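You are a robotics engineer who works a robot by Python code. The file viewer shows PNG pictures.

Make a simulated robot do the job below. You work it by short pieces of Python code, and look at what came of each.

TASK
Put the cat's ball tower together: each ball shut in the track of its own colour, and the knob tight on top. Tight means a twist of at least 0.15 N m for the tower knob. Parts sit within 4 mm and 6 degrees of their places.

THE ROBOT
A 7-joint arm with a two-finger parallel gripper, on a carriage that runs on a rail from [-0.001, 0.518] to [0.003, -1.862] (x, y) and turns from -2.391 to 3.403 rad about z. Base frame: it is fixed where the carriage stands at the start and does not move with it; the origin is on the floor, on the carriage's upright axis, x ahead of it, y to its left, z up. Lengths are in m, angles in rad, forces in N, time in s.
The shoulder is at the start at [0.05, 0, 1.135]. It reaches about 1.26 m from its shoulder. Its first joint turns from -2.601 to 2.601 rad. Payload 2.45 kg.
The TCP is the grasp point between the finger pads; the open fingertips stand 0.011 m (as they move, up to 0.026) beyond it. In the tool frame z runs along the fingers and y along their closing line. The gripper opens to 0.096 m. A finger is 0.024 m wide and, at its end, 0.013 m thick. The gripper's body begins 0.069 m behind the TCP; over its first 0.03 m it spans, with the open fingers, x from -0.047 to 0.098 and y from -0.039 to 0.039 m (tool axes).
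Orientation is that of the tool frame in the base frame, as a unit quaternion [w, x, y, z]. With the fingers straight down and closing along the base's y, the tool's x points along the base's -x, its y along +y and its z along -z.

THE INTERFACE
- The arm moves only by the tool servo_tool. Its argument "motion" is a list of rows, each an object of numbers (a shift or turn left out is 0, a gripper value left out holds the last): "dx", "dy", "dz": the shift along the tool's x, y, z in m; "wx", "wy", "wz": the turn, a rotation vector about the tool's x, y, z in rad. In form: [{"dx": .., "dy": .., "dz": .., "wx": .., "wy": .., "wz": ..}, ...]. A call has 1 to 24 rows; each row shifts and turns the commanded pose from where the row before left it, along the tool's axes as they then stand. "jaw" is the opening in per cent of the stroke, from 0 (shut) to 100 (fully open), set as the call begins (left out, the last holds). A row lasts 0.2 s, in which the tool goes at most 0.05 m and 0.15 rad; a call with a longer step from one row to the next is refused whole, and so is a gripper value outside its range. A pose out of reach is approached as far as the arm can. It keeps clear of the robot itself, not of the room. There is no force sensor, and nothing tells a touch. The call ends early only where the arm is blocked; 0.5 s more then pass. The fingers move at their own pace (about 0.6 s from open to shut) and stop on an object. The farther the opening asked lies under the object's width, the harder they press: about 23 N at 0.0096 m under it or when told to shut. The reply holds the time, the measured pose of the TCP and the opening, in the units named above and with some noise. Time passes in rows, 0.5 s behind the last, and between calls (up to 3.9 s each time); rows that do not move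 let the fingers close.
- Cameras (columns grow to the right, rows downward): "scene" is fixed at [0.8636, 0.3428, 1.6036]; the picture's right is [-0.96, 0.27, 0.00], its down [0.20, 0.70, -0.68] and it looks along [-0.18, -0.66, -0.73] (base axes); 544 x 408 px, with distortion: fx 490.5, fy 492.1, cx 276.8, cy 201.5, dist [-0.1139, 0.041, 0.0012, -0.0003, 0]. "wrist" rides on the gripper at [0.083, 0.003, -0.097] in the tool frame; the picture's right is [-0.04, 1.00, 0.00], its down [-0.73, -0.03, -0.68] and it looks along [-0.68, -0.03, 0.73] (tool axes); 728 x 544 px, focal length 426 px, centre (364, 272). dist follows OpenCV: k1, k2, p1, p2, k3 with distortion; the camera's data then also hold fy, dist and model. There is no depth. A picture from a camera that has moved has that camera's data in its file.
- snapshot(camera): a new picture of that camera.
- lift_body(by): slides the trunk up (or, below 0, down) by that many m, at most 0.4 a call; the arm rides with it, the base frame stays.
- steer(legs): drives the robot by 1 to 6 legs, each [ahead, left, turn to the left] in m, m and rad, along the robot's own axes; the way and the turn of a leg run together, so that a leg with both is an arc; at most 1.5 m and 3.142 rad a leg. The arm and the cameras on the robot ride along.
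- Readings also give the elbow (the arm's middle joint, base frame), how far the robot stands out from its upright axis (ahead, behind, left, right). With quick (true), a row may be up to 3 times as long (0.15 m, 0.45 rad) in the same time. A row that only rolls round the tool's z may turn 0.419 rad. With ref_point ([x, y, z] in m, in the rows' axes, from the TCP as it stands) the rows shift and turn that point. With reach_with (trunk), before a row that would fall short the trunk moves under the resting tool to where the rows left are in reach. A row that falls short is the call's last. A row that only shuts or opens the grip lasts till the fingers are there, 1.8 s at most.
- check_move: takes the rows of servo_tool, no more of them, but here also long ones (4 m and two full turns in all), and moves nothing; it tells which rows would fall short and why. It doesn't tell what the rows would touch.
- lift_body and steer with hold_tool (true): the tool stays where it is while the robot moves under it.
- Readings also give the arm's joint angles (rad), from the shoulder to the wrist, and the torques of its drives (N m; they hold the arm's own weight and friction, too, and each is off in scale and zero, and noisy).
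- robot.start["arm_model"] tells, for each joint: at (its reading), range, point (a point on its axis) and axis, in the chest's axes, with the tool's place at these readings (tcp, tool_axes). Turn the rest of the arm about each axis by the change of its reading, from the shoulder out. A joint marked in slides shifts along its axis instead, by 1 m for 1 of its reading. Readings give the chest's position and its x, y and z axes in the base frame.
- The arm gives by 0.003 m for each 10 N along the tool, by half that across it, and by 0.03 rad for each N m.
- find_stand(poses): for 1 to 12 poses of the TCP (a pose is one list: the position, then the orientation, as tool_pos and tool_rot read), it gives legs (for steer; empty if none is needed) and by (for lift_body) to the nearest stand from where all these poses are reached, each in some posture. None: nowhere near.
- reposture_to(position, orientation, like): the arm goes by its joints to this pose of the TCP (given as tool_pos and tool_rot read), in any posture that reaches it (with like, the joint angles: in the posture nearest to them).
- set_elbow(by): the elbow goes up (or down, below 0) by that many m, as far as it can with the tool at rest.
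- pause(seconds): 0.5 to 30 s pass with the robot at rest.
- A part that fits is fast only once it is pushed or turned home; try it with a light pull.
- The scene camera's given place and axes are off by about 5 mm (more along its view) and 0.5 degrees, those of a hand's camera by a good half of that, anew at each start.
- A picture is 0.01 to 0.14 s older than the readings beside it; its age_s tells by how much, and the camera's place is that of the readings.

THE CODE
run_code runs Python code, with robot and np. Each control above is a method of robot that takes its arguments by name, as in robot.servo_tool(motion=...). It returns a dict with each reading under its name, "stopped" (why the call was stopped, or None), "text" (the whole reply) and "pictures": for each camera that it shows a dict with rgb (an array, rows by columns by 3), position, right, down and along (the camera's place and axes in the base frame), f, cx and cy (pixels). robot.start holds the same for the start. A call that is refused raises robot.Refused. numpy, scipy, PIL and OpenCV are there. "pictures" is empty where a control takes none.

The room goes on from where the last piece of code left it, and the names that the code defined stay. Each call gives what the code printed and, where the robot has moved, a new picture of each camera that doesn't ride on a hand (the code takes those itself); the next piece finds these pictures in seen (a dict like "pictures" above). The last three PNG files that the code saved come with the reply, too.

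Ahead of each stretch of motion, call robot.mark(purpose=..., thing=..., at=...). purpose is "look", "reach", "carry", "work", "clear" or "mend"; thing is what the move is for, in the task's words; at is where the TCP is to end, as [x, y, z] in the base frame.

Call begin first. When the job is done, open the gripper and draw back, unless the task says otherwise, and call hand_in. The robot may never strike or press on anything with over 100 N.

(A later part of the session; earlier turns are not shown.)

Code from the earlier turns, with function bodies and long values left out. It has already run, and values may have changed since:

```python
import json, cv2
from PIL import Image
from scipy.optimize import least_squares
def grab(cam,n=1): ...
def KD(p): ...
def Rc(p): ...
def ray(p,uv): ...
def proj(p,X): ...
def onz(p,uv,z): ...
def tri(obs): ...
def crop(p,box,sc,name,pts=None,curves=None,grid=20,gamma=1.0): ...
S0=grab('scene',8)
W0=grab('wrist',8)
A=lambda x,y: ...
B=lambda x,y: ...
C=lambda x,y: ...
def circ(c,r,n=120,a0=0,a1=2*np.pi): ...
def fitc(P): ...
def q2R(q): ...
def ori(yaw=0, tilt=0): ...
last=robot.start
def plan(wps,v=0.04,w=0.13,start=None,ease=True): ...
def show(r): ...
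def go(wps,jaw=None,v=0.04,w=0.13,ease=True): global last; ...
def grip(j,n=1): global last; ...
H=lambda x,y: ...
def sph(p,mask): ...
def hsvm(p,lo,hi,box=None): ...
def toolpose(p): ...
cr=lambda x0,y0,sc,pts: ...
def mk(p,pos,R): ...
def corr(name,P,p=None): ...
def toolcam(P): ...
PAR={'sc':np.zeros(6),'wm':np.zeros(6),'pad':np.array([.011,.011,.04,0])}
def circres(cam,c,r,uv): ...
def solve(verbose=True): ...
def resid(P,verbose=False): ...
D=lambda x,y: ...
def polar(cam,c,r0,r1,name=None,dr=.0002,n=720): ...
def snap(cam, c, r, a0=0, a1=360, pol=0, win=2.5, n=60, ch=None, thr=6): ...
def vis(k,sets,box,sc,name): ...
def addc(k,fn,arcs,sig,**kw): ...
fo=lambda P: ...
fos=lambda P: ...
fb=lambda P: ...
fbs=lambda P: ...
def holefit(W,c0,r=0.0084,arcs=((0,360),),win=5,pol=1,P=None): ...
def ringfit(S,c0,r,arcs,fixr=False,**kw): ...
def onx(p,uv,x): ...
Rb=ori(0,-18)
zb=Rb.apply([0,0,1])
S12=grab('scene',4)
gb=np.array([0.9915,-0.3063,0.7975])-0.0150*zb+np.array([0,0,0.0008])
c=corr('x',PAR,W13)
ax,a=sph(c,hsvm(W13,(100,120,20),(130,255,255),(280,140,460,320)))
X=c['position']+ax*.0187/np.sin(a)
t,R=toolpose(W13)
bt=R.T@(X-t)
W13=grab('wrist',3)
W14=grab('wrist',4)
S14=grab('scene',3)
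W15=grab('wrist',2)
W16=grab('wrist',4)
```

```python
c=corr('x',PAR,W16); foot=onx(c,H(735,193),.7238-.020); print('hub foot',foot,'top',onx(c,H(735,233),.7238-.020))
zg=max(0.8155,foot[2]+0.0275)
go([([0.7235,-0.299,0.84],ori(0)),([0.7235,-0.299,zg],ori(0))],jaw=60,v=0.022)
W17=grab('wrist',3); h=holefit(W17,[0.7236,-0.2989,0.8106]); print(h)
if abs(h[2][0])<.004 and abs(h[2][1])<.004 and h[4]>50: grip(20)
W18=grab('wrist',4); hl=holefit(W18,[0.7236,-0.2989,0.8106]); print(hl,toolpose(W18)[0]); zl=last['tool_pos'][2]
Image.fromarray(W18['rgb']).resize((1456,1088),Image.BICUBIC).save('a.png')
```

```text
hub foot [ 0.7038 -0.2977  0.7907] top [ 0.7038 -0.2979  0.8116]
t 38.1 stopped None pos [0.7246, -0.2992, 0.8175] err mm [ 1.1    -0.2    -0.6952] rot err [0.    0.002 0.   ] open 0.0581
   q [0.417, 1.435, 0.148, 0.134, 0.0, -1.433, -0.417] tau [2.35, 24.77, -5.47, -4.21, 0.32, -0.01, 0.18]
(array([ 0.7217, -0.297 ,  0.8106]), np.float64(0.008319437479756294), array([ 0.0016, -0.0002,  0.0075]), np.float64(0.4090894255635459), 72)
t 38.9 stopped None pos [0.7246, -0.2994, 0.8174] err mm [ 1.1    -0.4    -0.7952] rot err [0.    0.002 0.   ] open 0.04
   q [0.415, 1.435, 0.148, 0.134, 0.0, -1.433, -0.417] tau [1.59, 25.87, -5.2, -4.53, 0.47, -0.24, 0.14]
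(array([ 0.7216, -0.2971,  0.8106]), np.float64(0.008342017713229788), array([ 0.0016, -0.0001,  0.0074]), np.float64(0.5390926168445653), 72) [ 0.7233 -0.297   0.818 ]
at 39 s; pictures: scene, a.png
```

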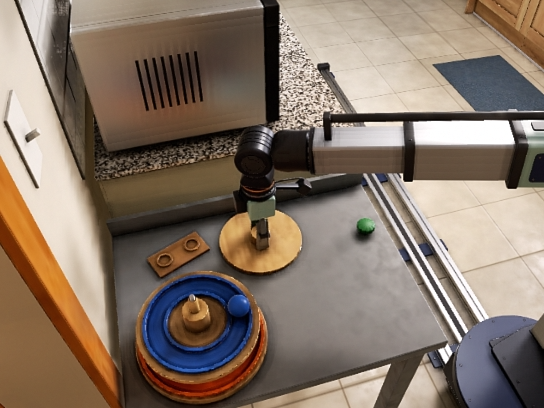

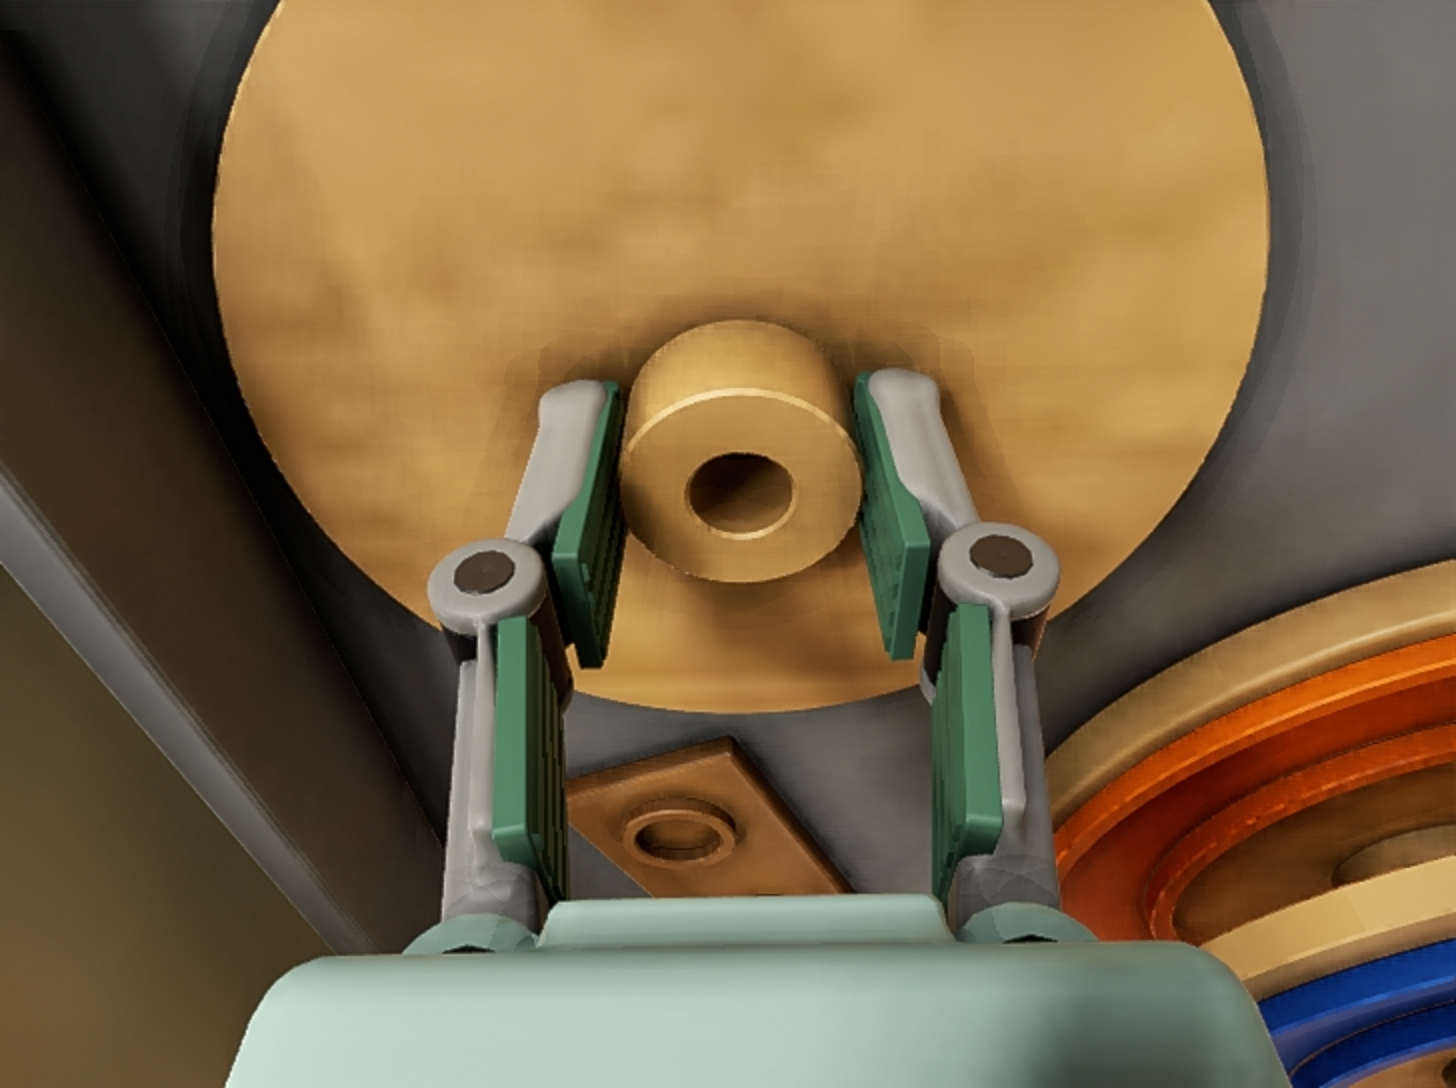

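```python
robot.mark(purpose='carry',thing='top lid',at=[0.8855,-0.103,0.926])
go([([0.725,-0.296,0.875],ori(0)),([0.76,-0.25,0.965],ori(0)),([0.83,-0.168,0.99],ori(0)),([0.8853,-0.1036,0.981],ori(0))],v=0.035)
W19=grab('wrist',3); S19=grab('scene',5)
t,R=toolpose(W19); print(t,holefit(W19,t+R@hl[2]))
print('lid S0',ringfit(S0,[.7233,-.2989,.7895],.088,[(170,370)],pol=-1,ch=(1,0,-1)))
zz=.7895+(t[2]+last['tool_pos'][2])/2-.8177
print('lid S',ringfit(S19,[.884,-.103,zz],.088,[(-45,250)],pol=-1,win=1.5))
print('tier',ringfit(S19,[.884,-.103,.852],.0957,[(30,150)],fixr=True,pol=1,ch=(1,0,-1)))
Image.fromarray(W19['rgb']).save('a.png')
cam=corr('x',PAR,S19); crop(S19,(110,220,290,408),6,'b.png',curves=[proj(cam,circ([.8842,-.1028,zz],.0885,60))])
```

```text
t 41.9 stopped None pos [0.8848, -0.1034, 0.9815] err mm [-0.5  0.2  0.5] rot err [0.    0.002 0.   ] open 0.04
   q [0.124, 1.646, 0.197, 0.185, 0.0, -1.644, -0.124] tau [2.6, 30.18, 3.02, 2.55, 0.36, -0.12, 0.12]
[ 0.8846 -0.1039  0.9818] (array([ 0.883 , -0.104 ,  0.9745]), np.float64(0.008318771000516586), array([ 0.0016, -0.0001,  0.0074]), np.float64(0.47357663007889933), 72)
lid S0 (array([ 0.7239, -0.2976,  0.7895]), np.float64(0.0875), np.float64(0.08), 50)
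lid S (array([ 0.8834, -0.102 ,  0.9535]), np.float64(0.0888), np.float64(0.41), 55)
tier (array([ 0.8845, -0.1029,  0.852 ]), np.float64(0.0957), np.float64(0.28), 30)
at 42 s; pictures: scene, a.png, b.png
```

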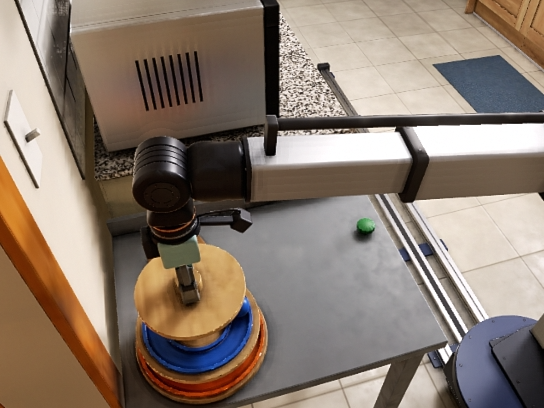

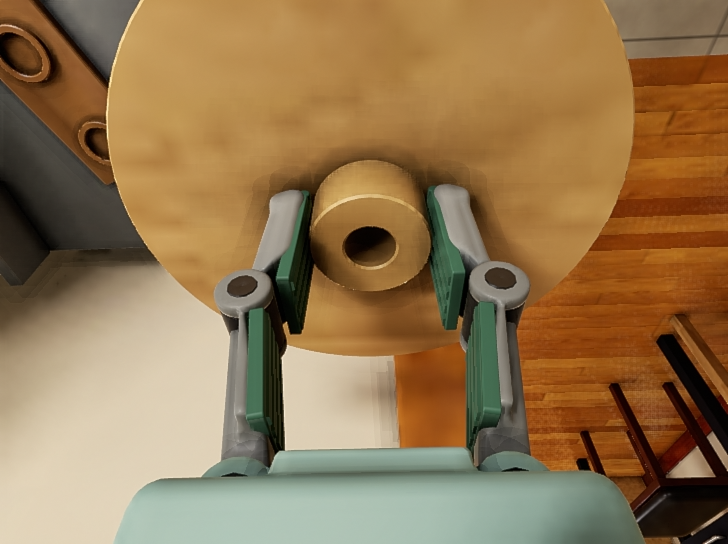

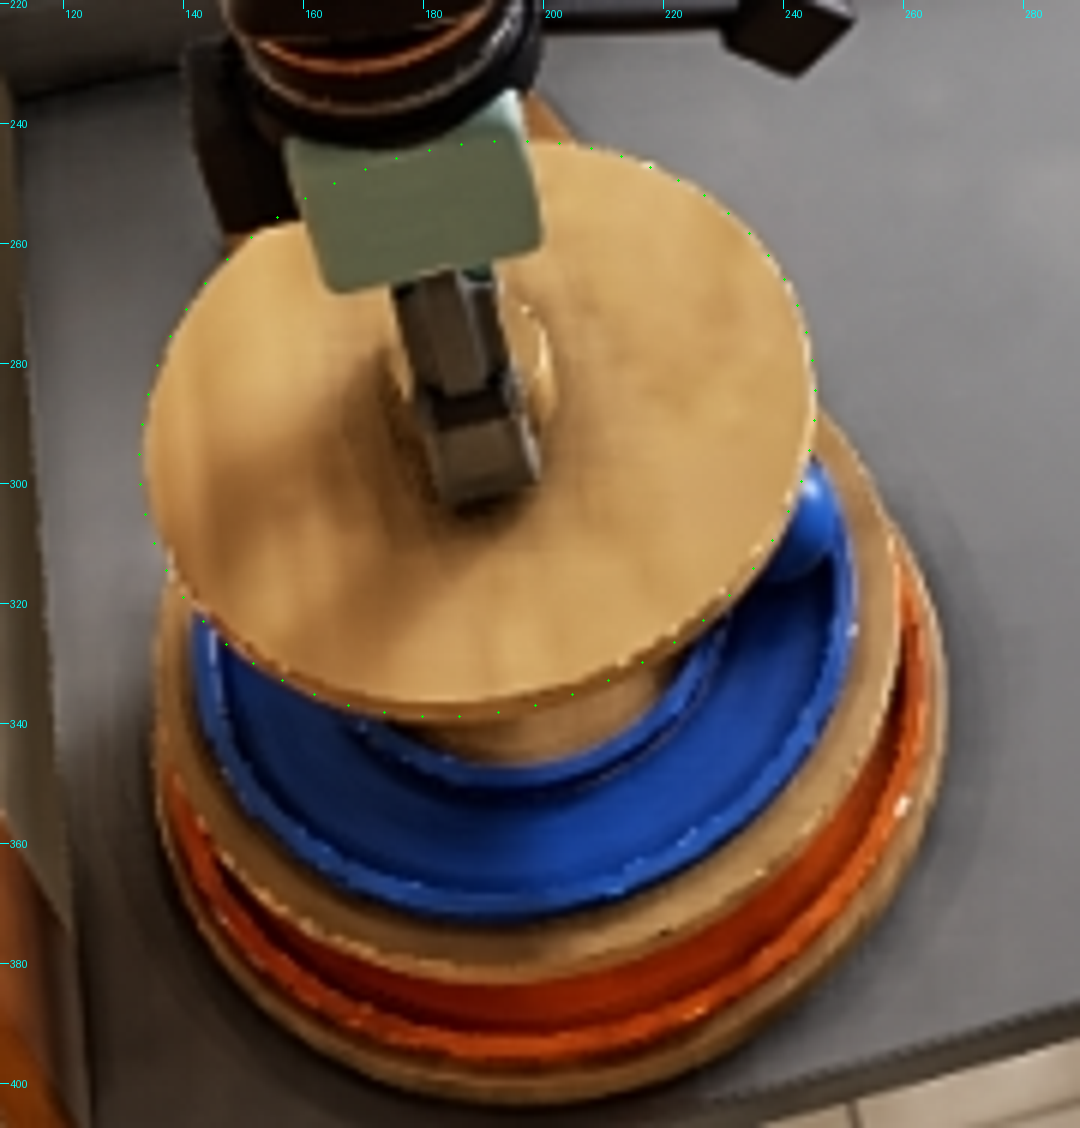

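```python
go([([0.8861,-0.1025,0.971],ori(0)),([0.8861,-0.1025,0.950],ori(0)),([0.8860,-0.1025,0.9245],ori(0))],v=0.007)
W20=grab('wrist',4); S20=grab('scene',4)
print(toolpose(W20)[0])
Image.fromarray(W20['rgb']).resize((1456,1088),Image.BICUBIC).save('a.png')
crop(S20,(110,220,290,408),6,'b.png')
```

```text
t 44.4 stopped None pos [0.8852, -0.1022, 0.9261] err mm [-0.8  0.3  1.6] rot err [0.    0.002 0.   ] open 0.04
   q [0.12, 1.58, 0.197, 0.185, 0.0, -1.578, -0.12] tau [1.42, 28.55, 2.25, 2.04, 0.6, 0.14, 0.15]
[ 0.8862 -0.1017  0.9255]
at 44 s; pictures: scene, a.png, b.png
```

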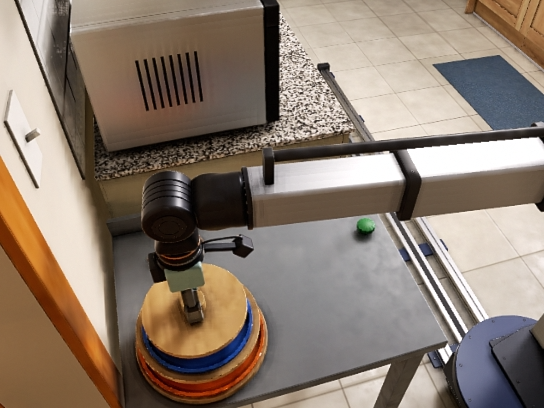

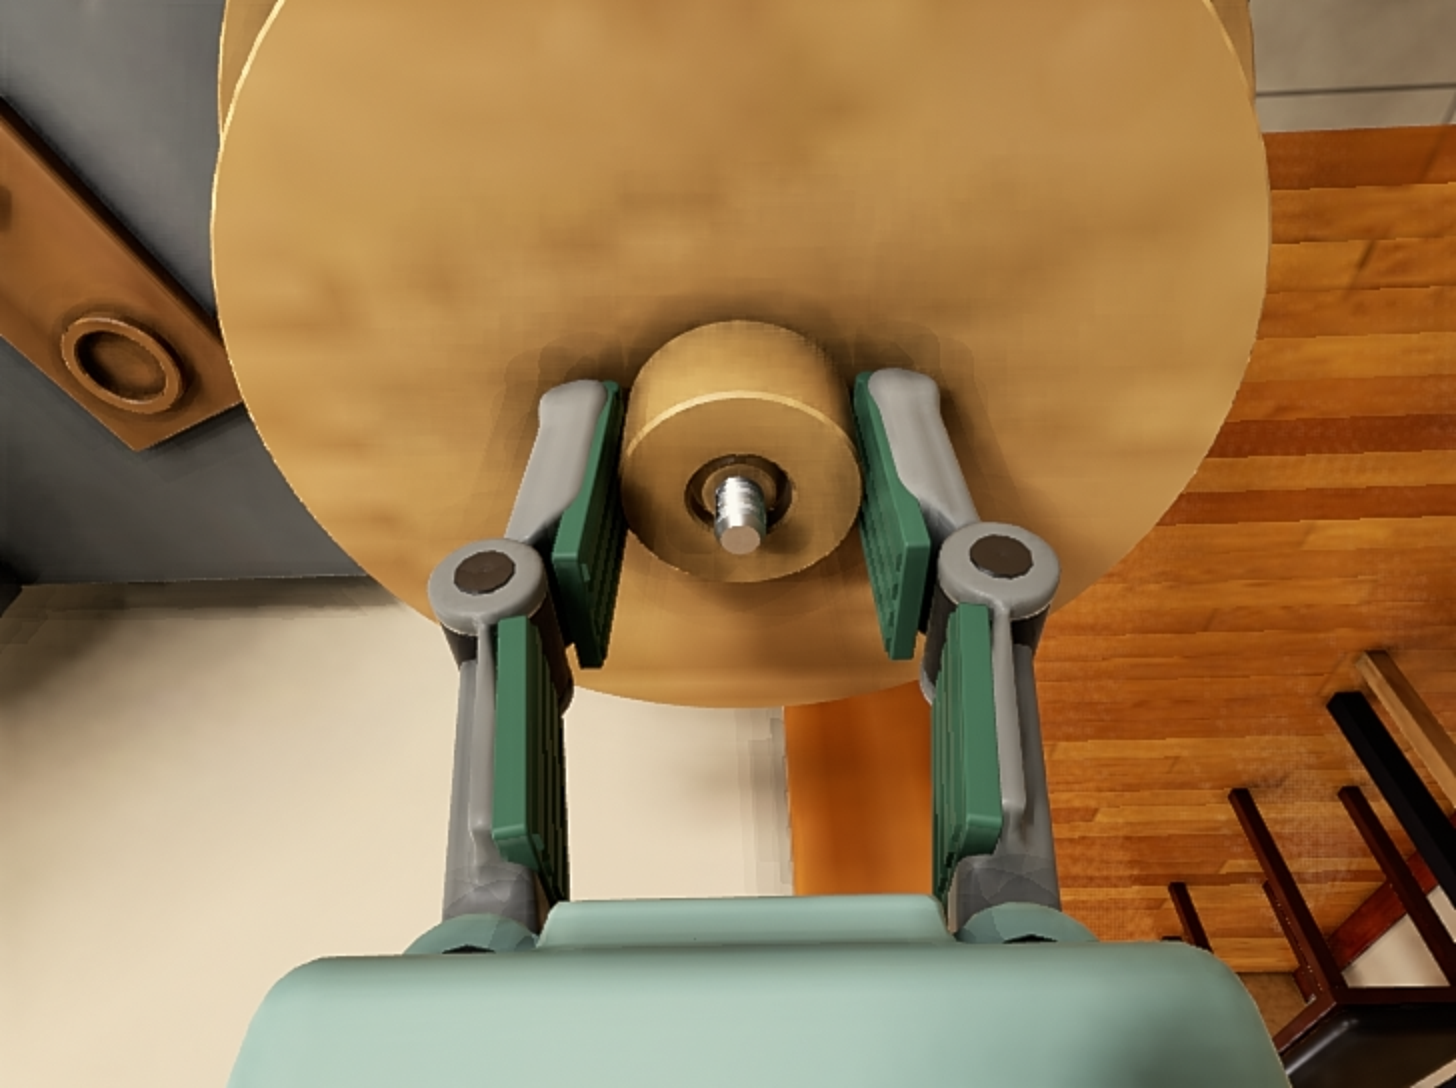

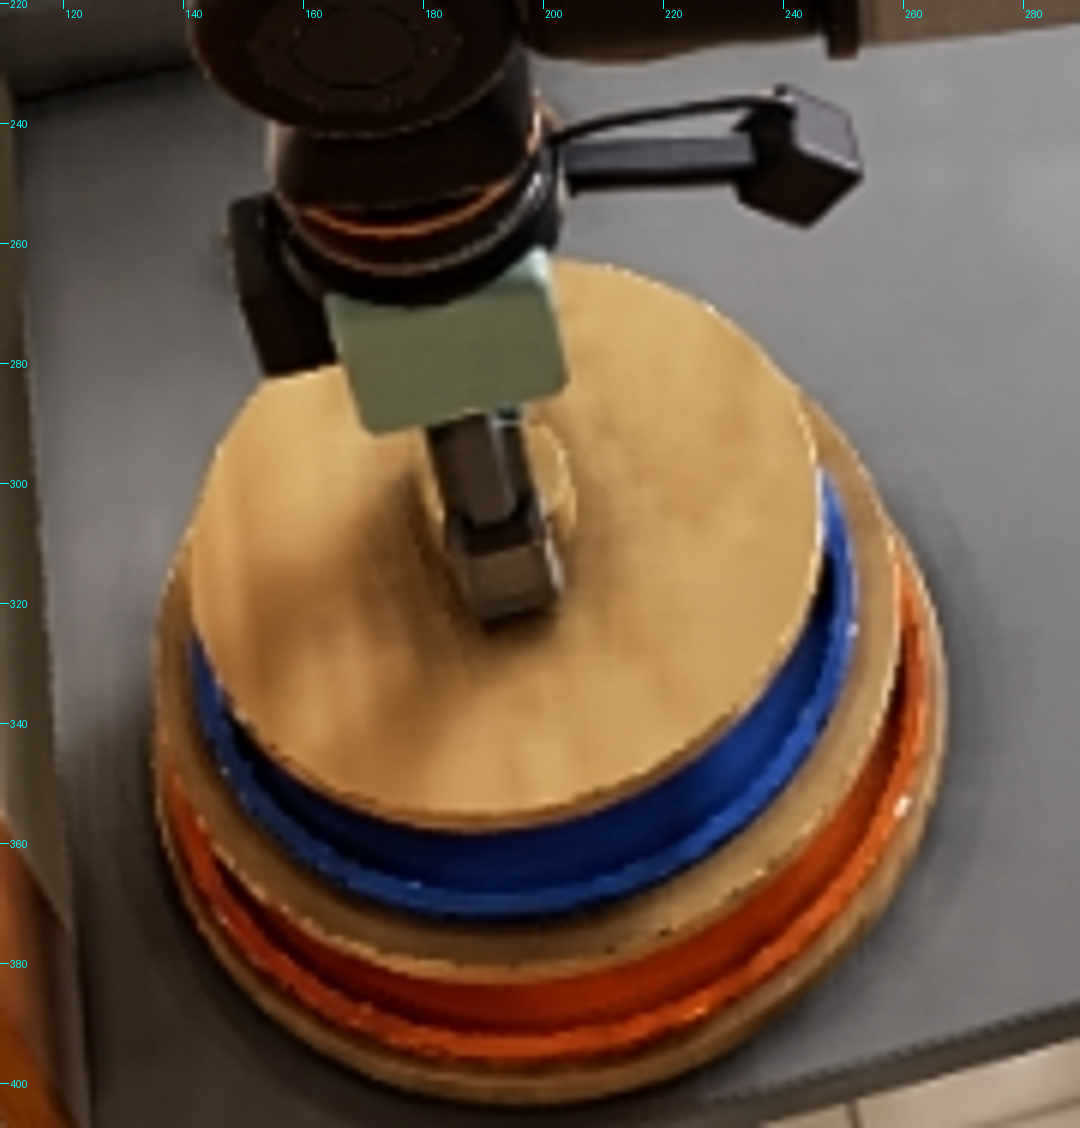

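```python
robot.mark(purpose='clear',thing='top lid',at=[0.885,-0.1025,0.965])
grip(64)
W21=grab('wrist',4); print(toolpose(W21)[0]); Image.fromarray(W21['rgb']).save('b.png')
robot.mark(purpose='reach',thing='knob',at=[0.4956,-0.2656,0.808])
go([([0.884,-0.103,0.963],ori(0)),([0.78,-0.14,0.975],ori(18)),([0.56,-0.24,0.915],ori(58)),([0.4956,-0.2656,0.862],ori(70))],v=0.04)
W22=grab('wrist',5); S22=grab('scene',4)
Image.fromarray(W22['rgb']).resize((1456,1088),Image.BICUBIC).save('a.png')
crop(S22,(110,220,290,408),6,'c.png')
```

```text
t 45.2 stopped None pos [0.8857, -0.102, 0.9246] err mm [-0.3  0.5  0.1] rot err [0.    0.002 0.   ] open 0.0615
   q [0.12, 1.578, 0.197, 0.185, 0.0, -1.576, -0.122] tau [1.81, 29.15, 0.17, -0.57, 0.24, -0.22, 0.16]
[ 0.8856 -0.1017  0.9252]
t 48.5 stopped None pos [0.4954, -0.2654, 0.8616] err mm [-0.2  0.2 -0.4] rot err [-0.0005 -0.0028 -0.0019] open 0.0615
   q [0.536, 1.463, 0.037, 0.024, 0.0, -1.461, -1.756] tau [2.58, 17.61, -5.13, -3.58, 0.16, -0.28, 0.24]
at 49 s; pictures: scene, b.png, a.png, c.png
```

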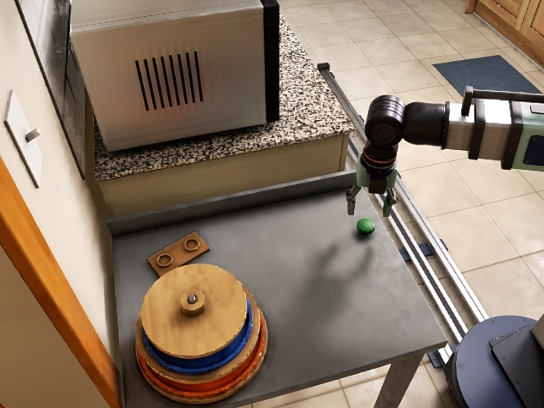

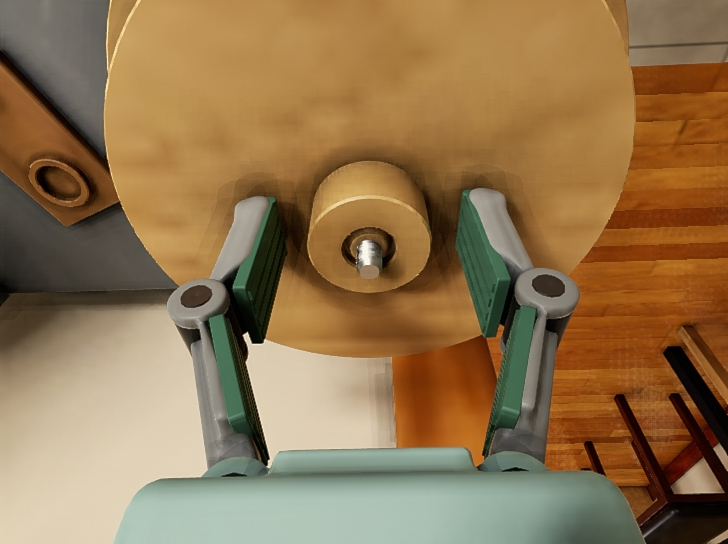

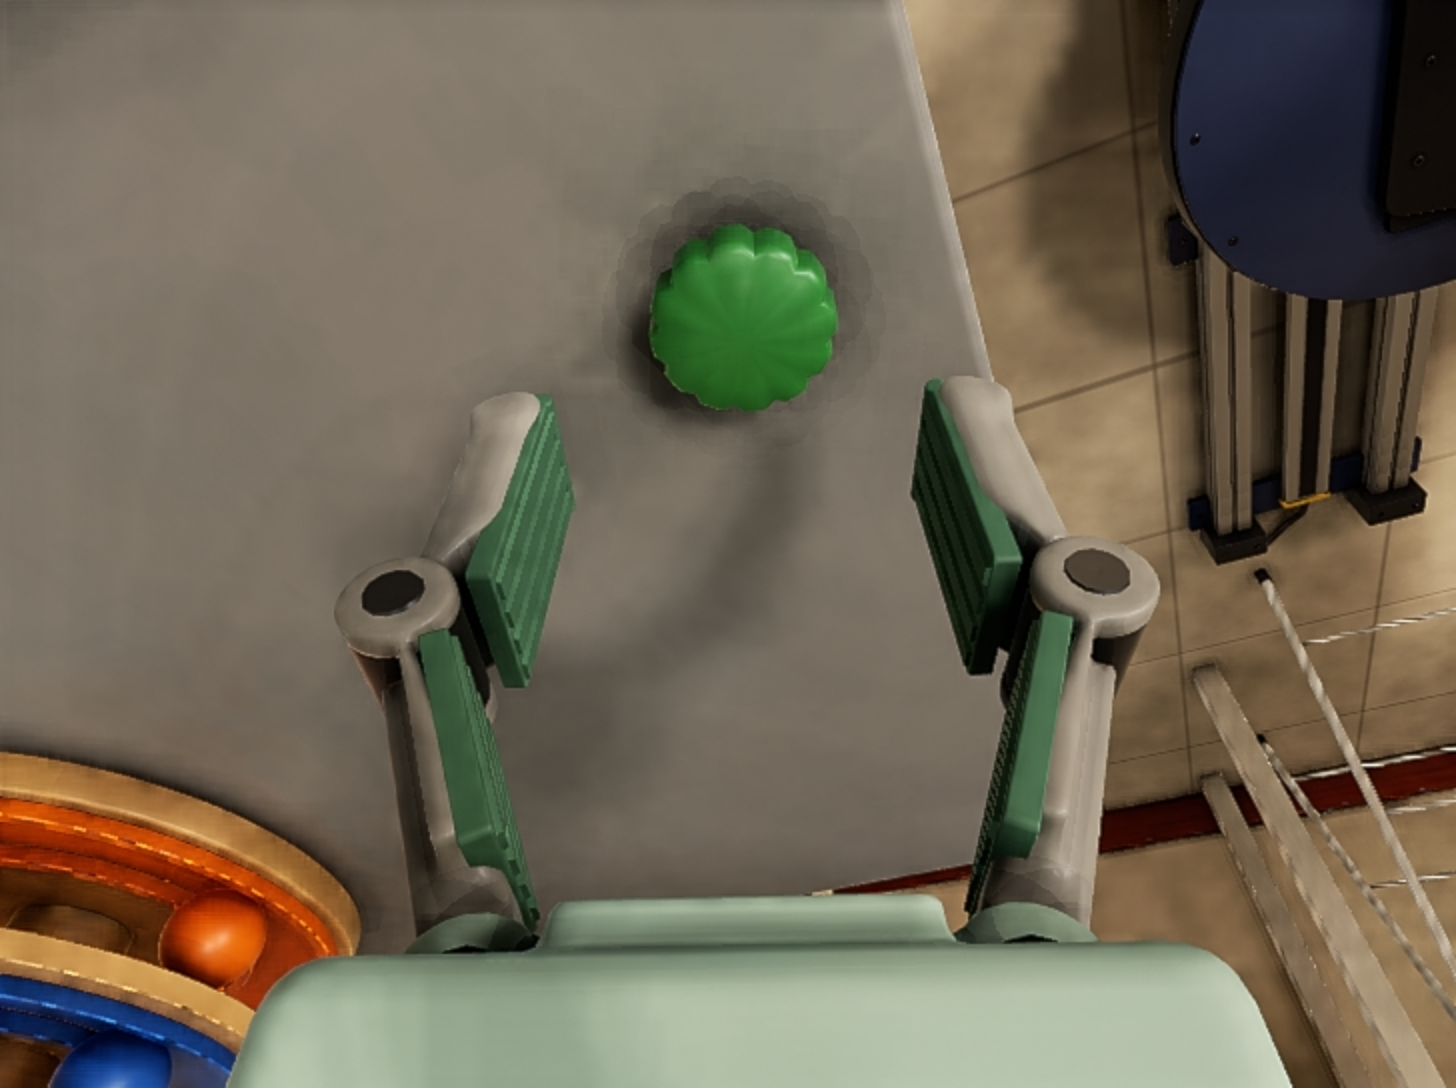

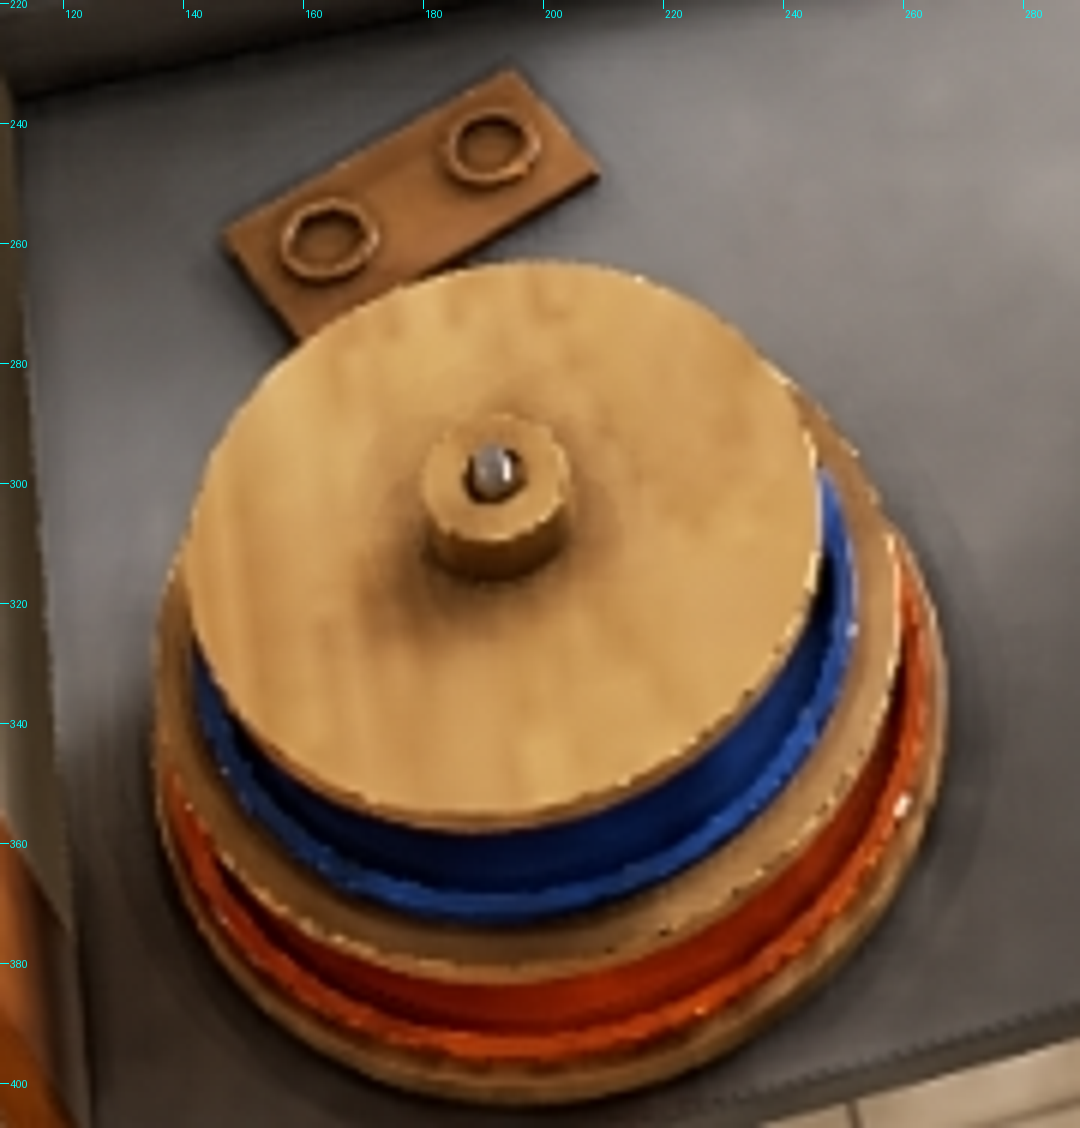

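```python
crop(W22,(310,100,435,220),9,'a.png',grid=10,gamma=.8)
a=crop(S0,(348,210,383,242),20,None,grid=5,gamma=.7); b=crop(W0,(575,180,640,238),11,None,grid=10,gamma=.7)
im=Image.new('RGB',(1420,640)); im.paste(a,(0,0)); im.paste(b,(704,0)); im.save('b.png')
crop(W21,(335,215,405,295),12,'c.png',grid=10)
```

```text
at 49 s; pictures: a.png, b.png, c.png
```

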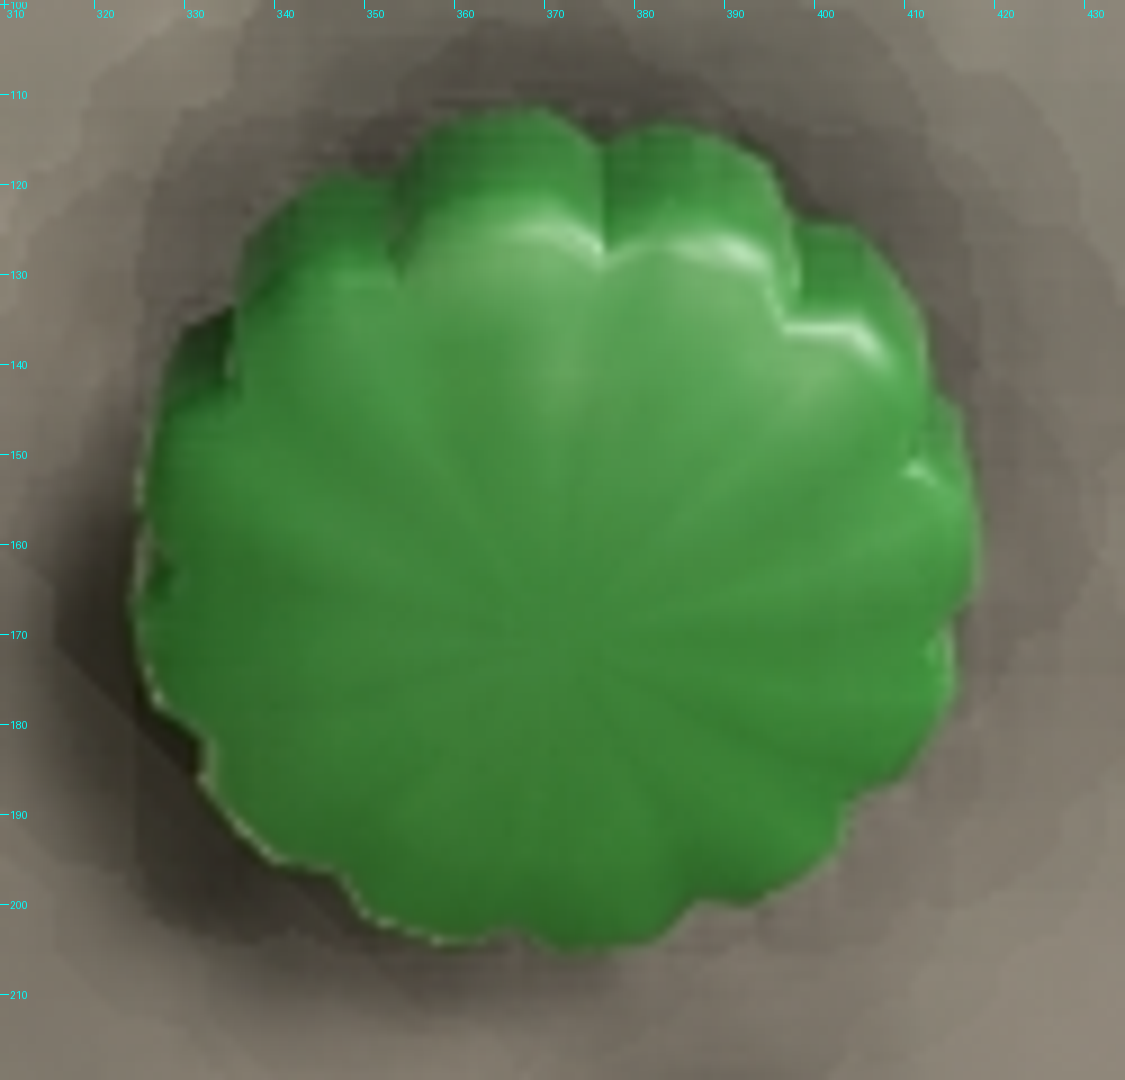

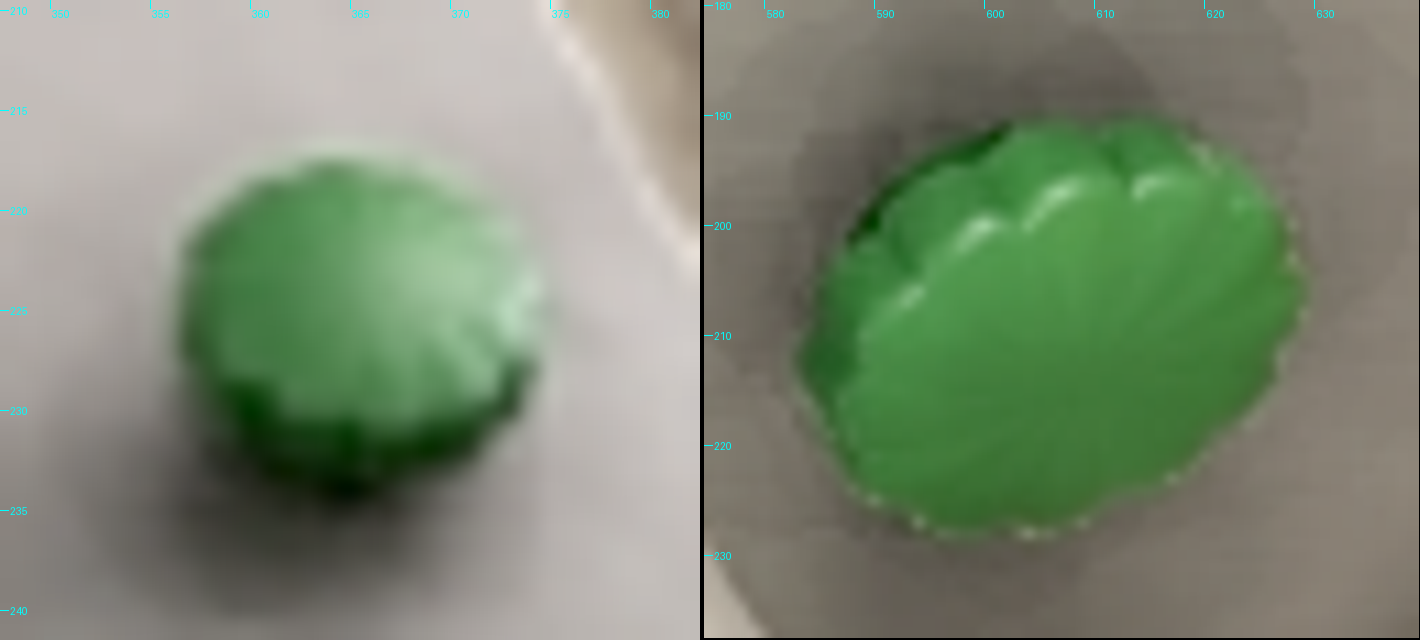

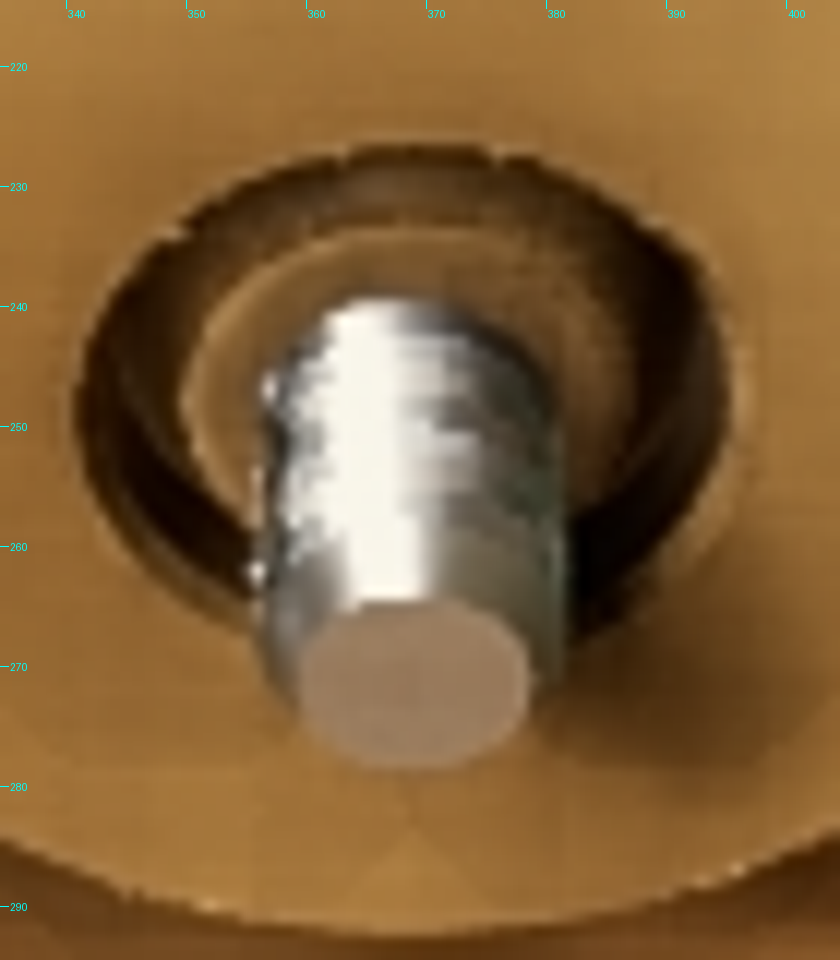

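```python
def gcont(p,box,up=6):
    x0,y0,x1,y1=box; a=cv2.resize(p['rgb'][y0:y1,x0:x1],None,fx=up,fy=up,interpolation=cv2.INTER_CUBIC).astype(float)
    g=(a[...,1]-(a[...,0]+a[...,2])/2)/(a.sum(2)+30)
    m=(g>0.5*np.percentile(g[g>0.06],35)).astype(np.uint8)
    c=max(cv2.findContours(m,cv2.RETR_EXTERNAL,cv2.CHAIN_APPROX_NONE)[0],key=cv2.contourArea)[:,0]
    return (c+.5)/up-.5+[x0,y0]
th=np.linspace(0,2*np.pi,48,endpoint=False); U=np.c_[np.cos(th),np.sin(th)]
views=[(corr('S',PAR),gcont(S0,(348,210,383,242)),.4),(corr('W0',PAR),gcont(W0,(575,180,640,238)),.8),(corr('x',PAR,W22),gcont(W22,(310,100,435,220)),1.2)]
def kr(x):
    M=np.vstack([circ([x[0],x[1],x[2]],x[4],72),circ([x[0],x[1],x[3]],x[4],72)])
    return np.concatenate([((proj(c,M)@U.T).max(0)-(u@U.T).max(0))/s for c,u,s in views])
s=least_squares(kr,[.4956,-.2656,.792,.80,.02],x_scale=.001); print(s.x,[s.fun[i*48:(i+1)*48].std().round(2) for i in range(3)],[s.fun[i*48:(i+1)*48].mean().round(2) for i in range(3)])
val=cr(310,100,9,[(398,268),(604,262),(785,328),(905,468),(937,640),(850,808),(695,900),(515,932),(335,872),(212,745),(165,585),(235,405)])
c=corr('x',PAR,W22)
for z in (.798,.80,.802):
    P=onz(c,val,z); f=fitc(P); ang=np.degrees(np.arctan2(P[:,1]-f[0][1],P[:,0]-f[0][0])); print(z,f,np.round(ang%30,0))
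print('apex',tri([(c,(310+565/9-.5,100+655/9-.5)),(corr('W0',PAR),(575+(1085-704)/11-.5,180+375/11-.5))]))
c21=corr('x',PAR,W21); print('stud tip',onx(c21,(335+414/12-.5,215+684/12-.5),.8843),'post top',onx(c21,(335+408/12-.5,215+398/12-.5),.8843),holefit(W21,[.8843,-.1025,.9187],arcs=((60,300),)))
```

```text
[ 0.4951 -0.2638  0.7883  0.7983  0.0194] [np.float64(1.98), np.float64(0.97), np.float64(1.67)] [np.float64(0.42), np.float64(0.19), np.float64(-0.42)]
0.798 (array([ 0.4944, -0.2627]), np.float64(0.01788429597927212), np.float64(0.00032609141061947433)) [30.  0.  2.  2.  3.  2.  3.  2.  1.  1.  3.  2.]
0.8 (array([ 0.4941, -0.2637]), np.float64(0.017665978467428168), np.float64(0.0003221107414624148)) [30.  0.  2.  2.  3.  2.  3.  2.  1.  1.  3.  2.]
0.802 (array([ 0.4937, -0.2647]), np.float64(0.01744766095558557), np.float64(0.0003181300723053698)) [30.  0.  2.  2.  3.  2.  3.  2.  1.  1.  3.  2.]
apex (array([ 0.4936, -0.2648,  0.8043]), [array([-1.3, -2.1]), array([1.2, 0. ])])
stud tip [ 0.8843 -0.1022  0.9293] post top [ 0.8843 -0.1022  0.918 ] (array([ 0.8841, -0.1023,  0.9187]), np.float64(0.008620849689521686), array([ 0.0015, -0.0006,  0.0065]), np.float64(0.39941471950843843), 48)
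at 49 s; pictures: none, as the robot has not moved
```

```python
go([([0.4948,-0.2644,0.832],ori(62)),([0.4948,-0.2644,0.810],ori(62))],jaw=58,v=0.02)
def knobfit(W,zc,box=(295,150,445,310),hh=.005):
    c=corr('x',PAR,W); u=gcont(W,box); t,R=toolpose(W)
    def f(x):
        M=np.vstack([circ([x[0],x[1],zc-hh],x[2],72),circ([x[0],x[1],zc+hh],x[2],72)])
        return (proj(c,M)@U.T).max(0)-(u@U.T).max(0)
    s=least_squares(f,[t[0],t[1],.0194],x_scale=.001); X=np.r_[s.x[:2],zc]
    return X,s.x[2],R.T@(X-t),s.fun.std()
W23=grab('wrist',4); k=knobfit(W23,.7935,box=(308,150,435,310)); print(k,toolpose(W23)[0])
Image.fromarray(W23['rgb']).resize((1456,1088),Image.BICUBIC).save('a.png')
```

```text
t 49.8 stopped None pos [0.4947, -0.2632, 0.81] err mm [-0.1  1.2  0. ] rot err [-0.0017 -0.001   0.0001] open 0.0558
   q [0.534, 1.363, 0.04, 0.028, -0.002, -1.361, -1.616] tau [2.77, 17.25, -8.62, -5.73, 0.24, -0.13, 0.17]
(array([ 0.4954, -0.2638,  0.7935]), np.float64(0.0195719782310242), array([-0.0005,  0.    ,  0.0168]), np.float64(0.7303226324166363)) [ 0.4951 -0.2642  0.8103]
at 50 s; pictures: scene, a.png
```

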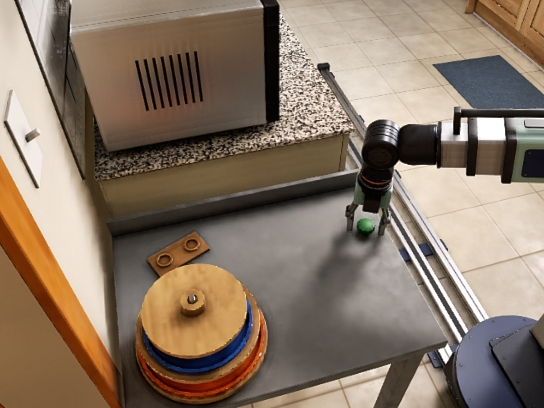

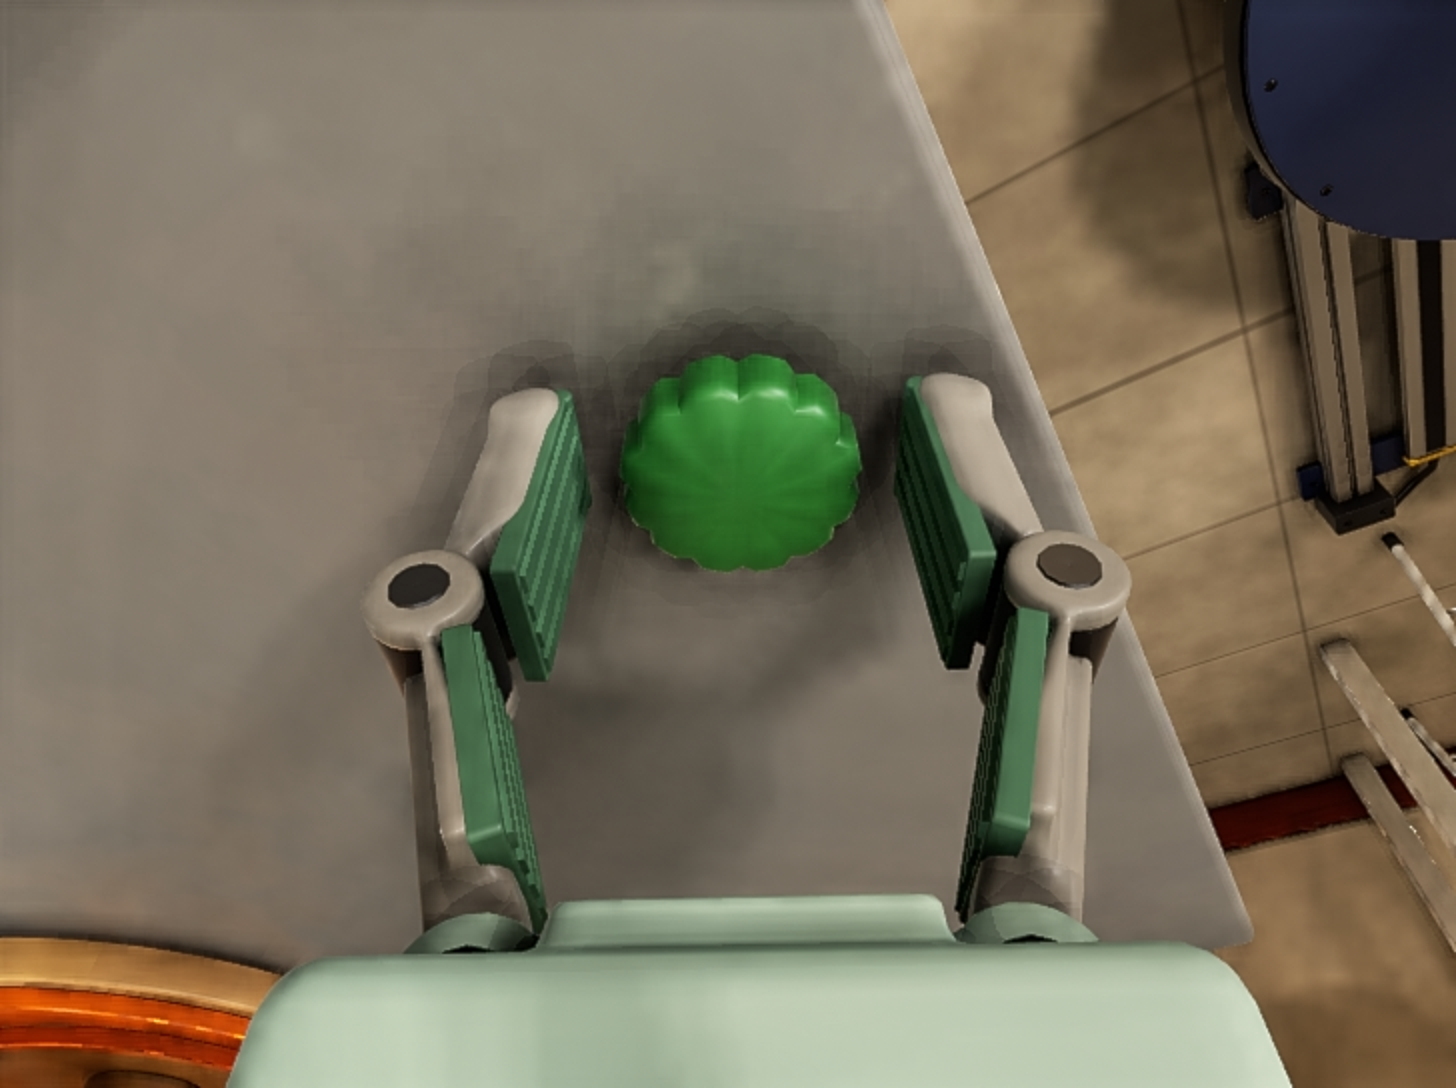

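```python
grip(20)
W24=grab('wrist',4); zk=last['tool_pos'][2]
robot.mark(purpose='carry',thing='knob',at=[0.8843,-0.1025,0.959])
wps=[([0.50,-0.262,0.86],ori(68)),([0.68,-0.19,0.975],ori(110)),([0.83,-0.125,0.988],ori(145)),([0.8847,-0.103,0.972],ori(155))]
rows,_=plan(wps,v=.04); print(robot.check_move(motion=rows)['text'])
go(wps,v=0.04)
W25=grab('wrist',4); S25=grab('scene',6); print(toolpose(W25)[0])
a=crop(W24,(270,150,470,340),3,None); b=crop(W25,(270,150,470,340),3,None)
im=Image.new('RGB',(1200,570)); im.paste(a,(0,0)); im.paste(b,(600,0)); im.save('c.png')
Image.fromarray(W25['rgb']).resize((1456,1088),Image.BICUBIC).save('a.png')
crop(S25,(130,230,260,360),8,'b.png',grid=10)
```

```text
t 50.5 stopped None pos [0.4946, -0.2632, 0.81] err mm [-0.2  1.2  0. ] rot err [-0.0017 -0.001   0.0001] open 0.0393
   q [0.534, 1.363, 0.04, 0.028, -0.002, -1.361, -1.616] tau [2.7, 17.88, -8.34, -6.3, 0.29, -0.08, 0.19]
every row is in reach
t 54.0 stopped None pos [0.8832, -0.1028, 0.973] err mm [-1.5  0.2  1. ] rot err [-0.0011  0.0043 -0.0012] open 0.0393
   q [0.122, 1.634, 0.195, 0.187, -0.002, -1.637, -2.826] tau [2.25, 28.78, 1.39, 1.93, 0.37, -0.13, 0.16]
[ 0.8836 -0.1034  0.9725]
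at 54 s; pictures: scene, c.png, a.png, b.png
```

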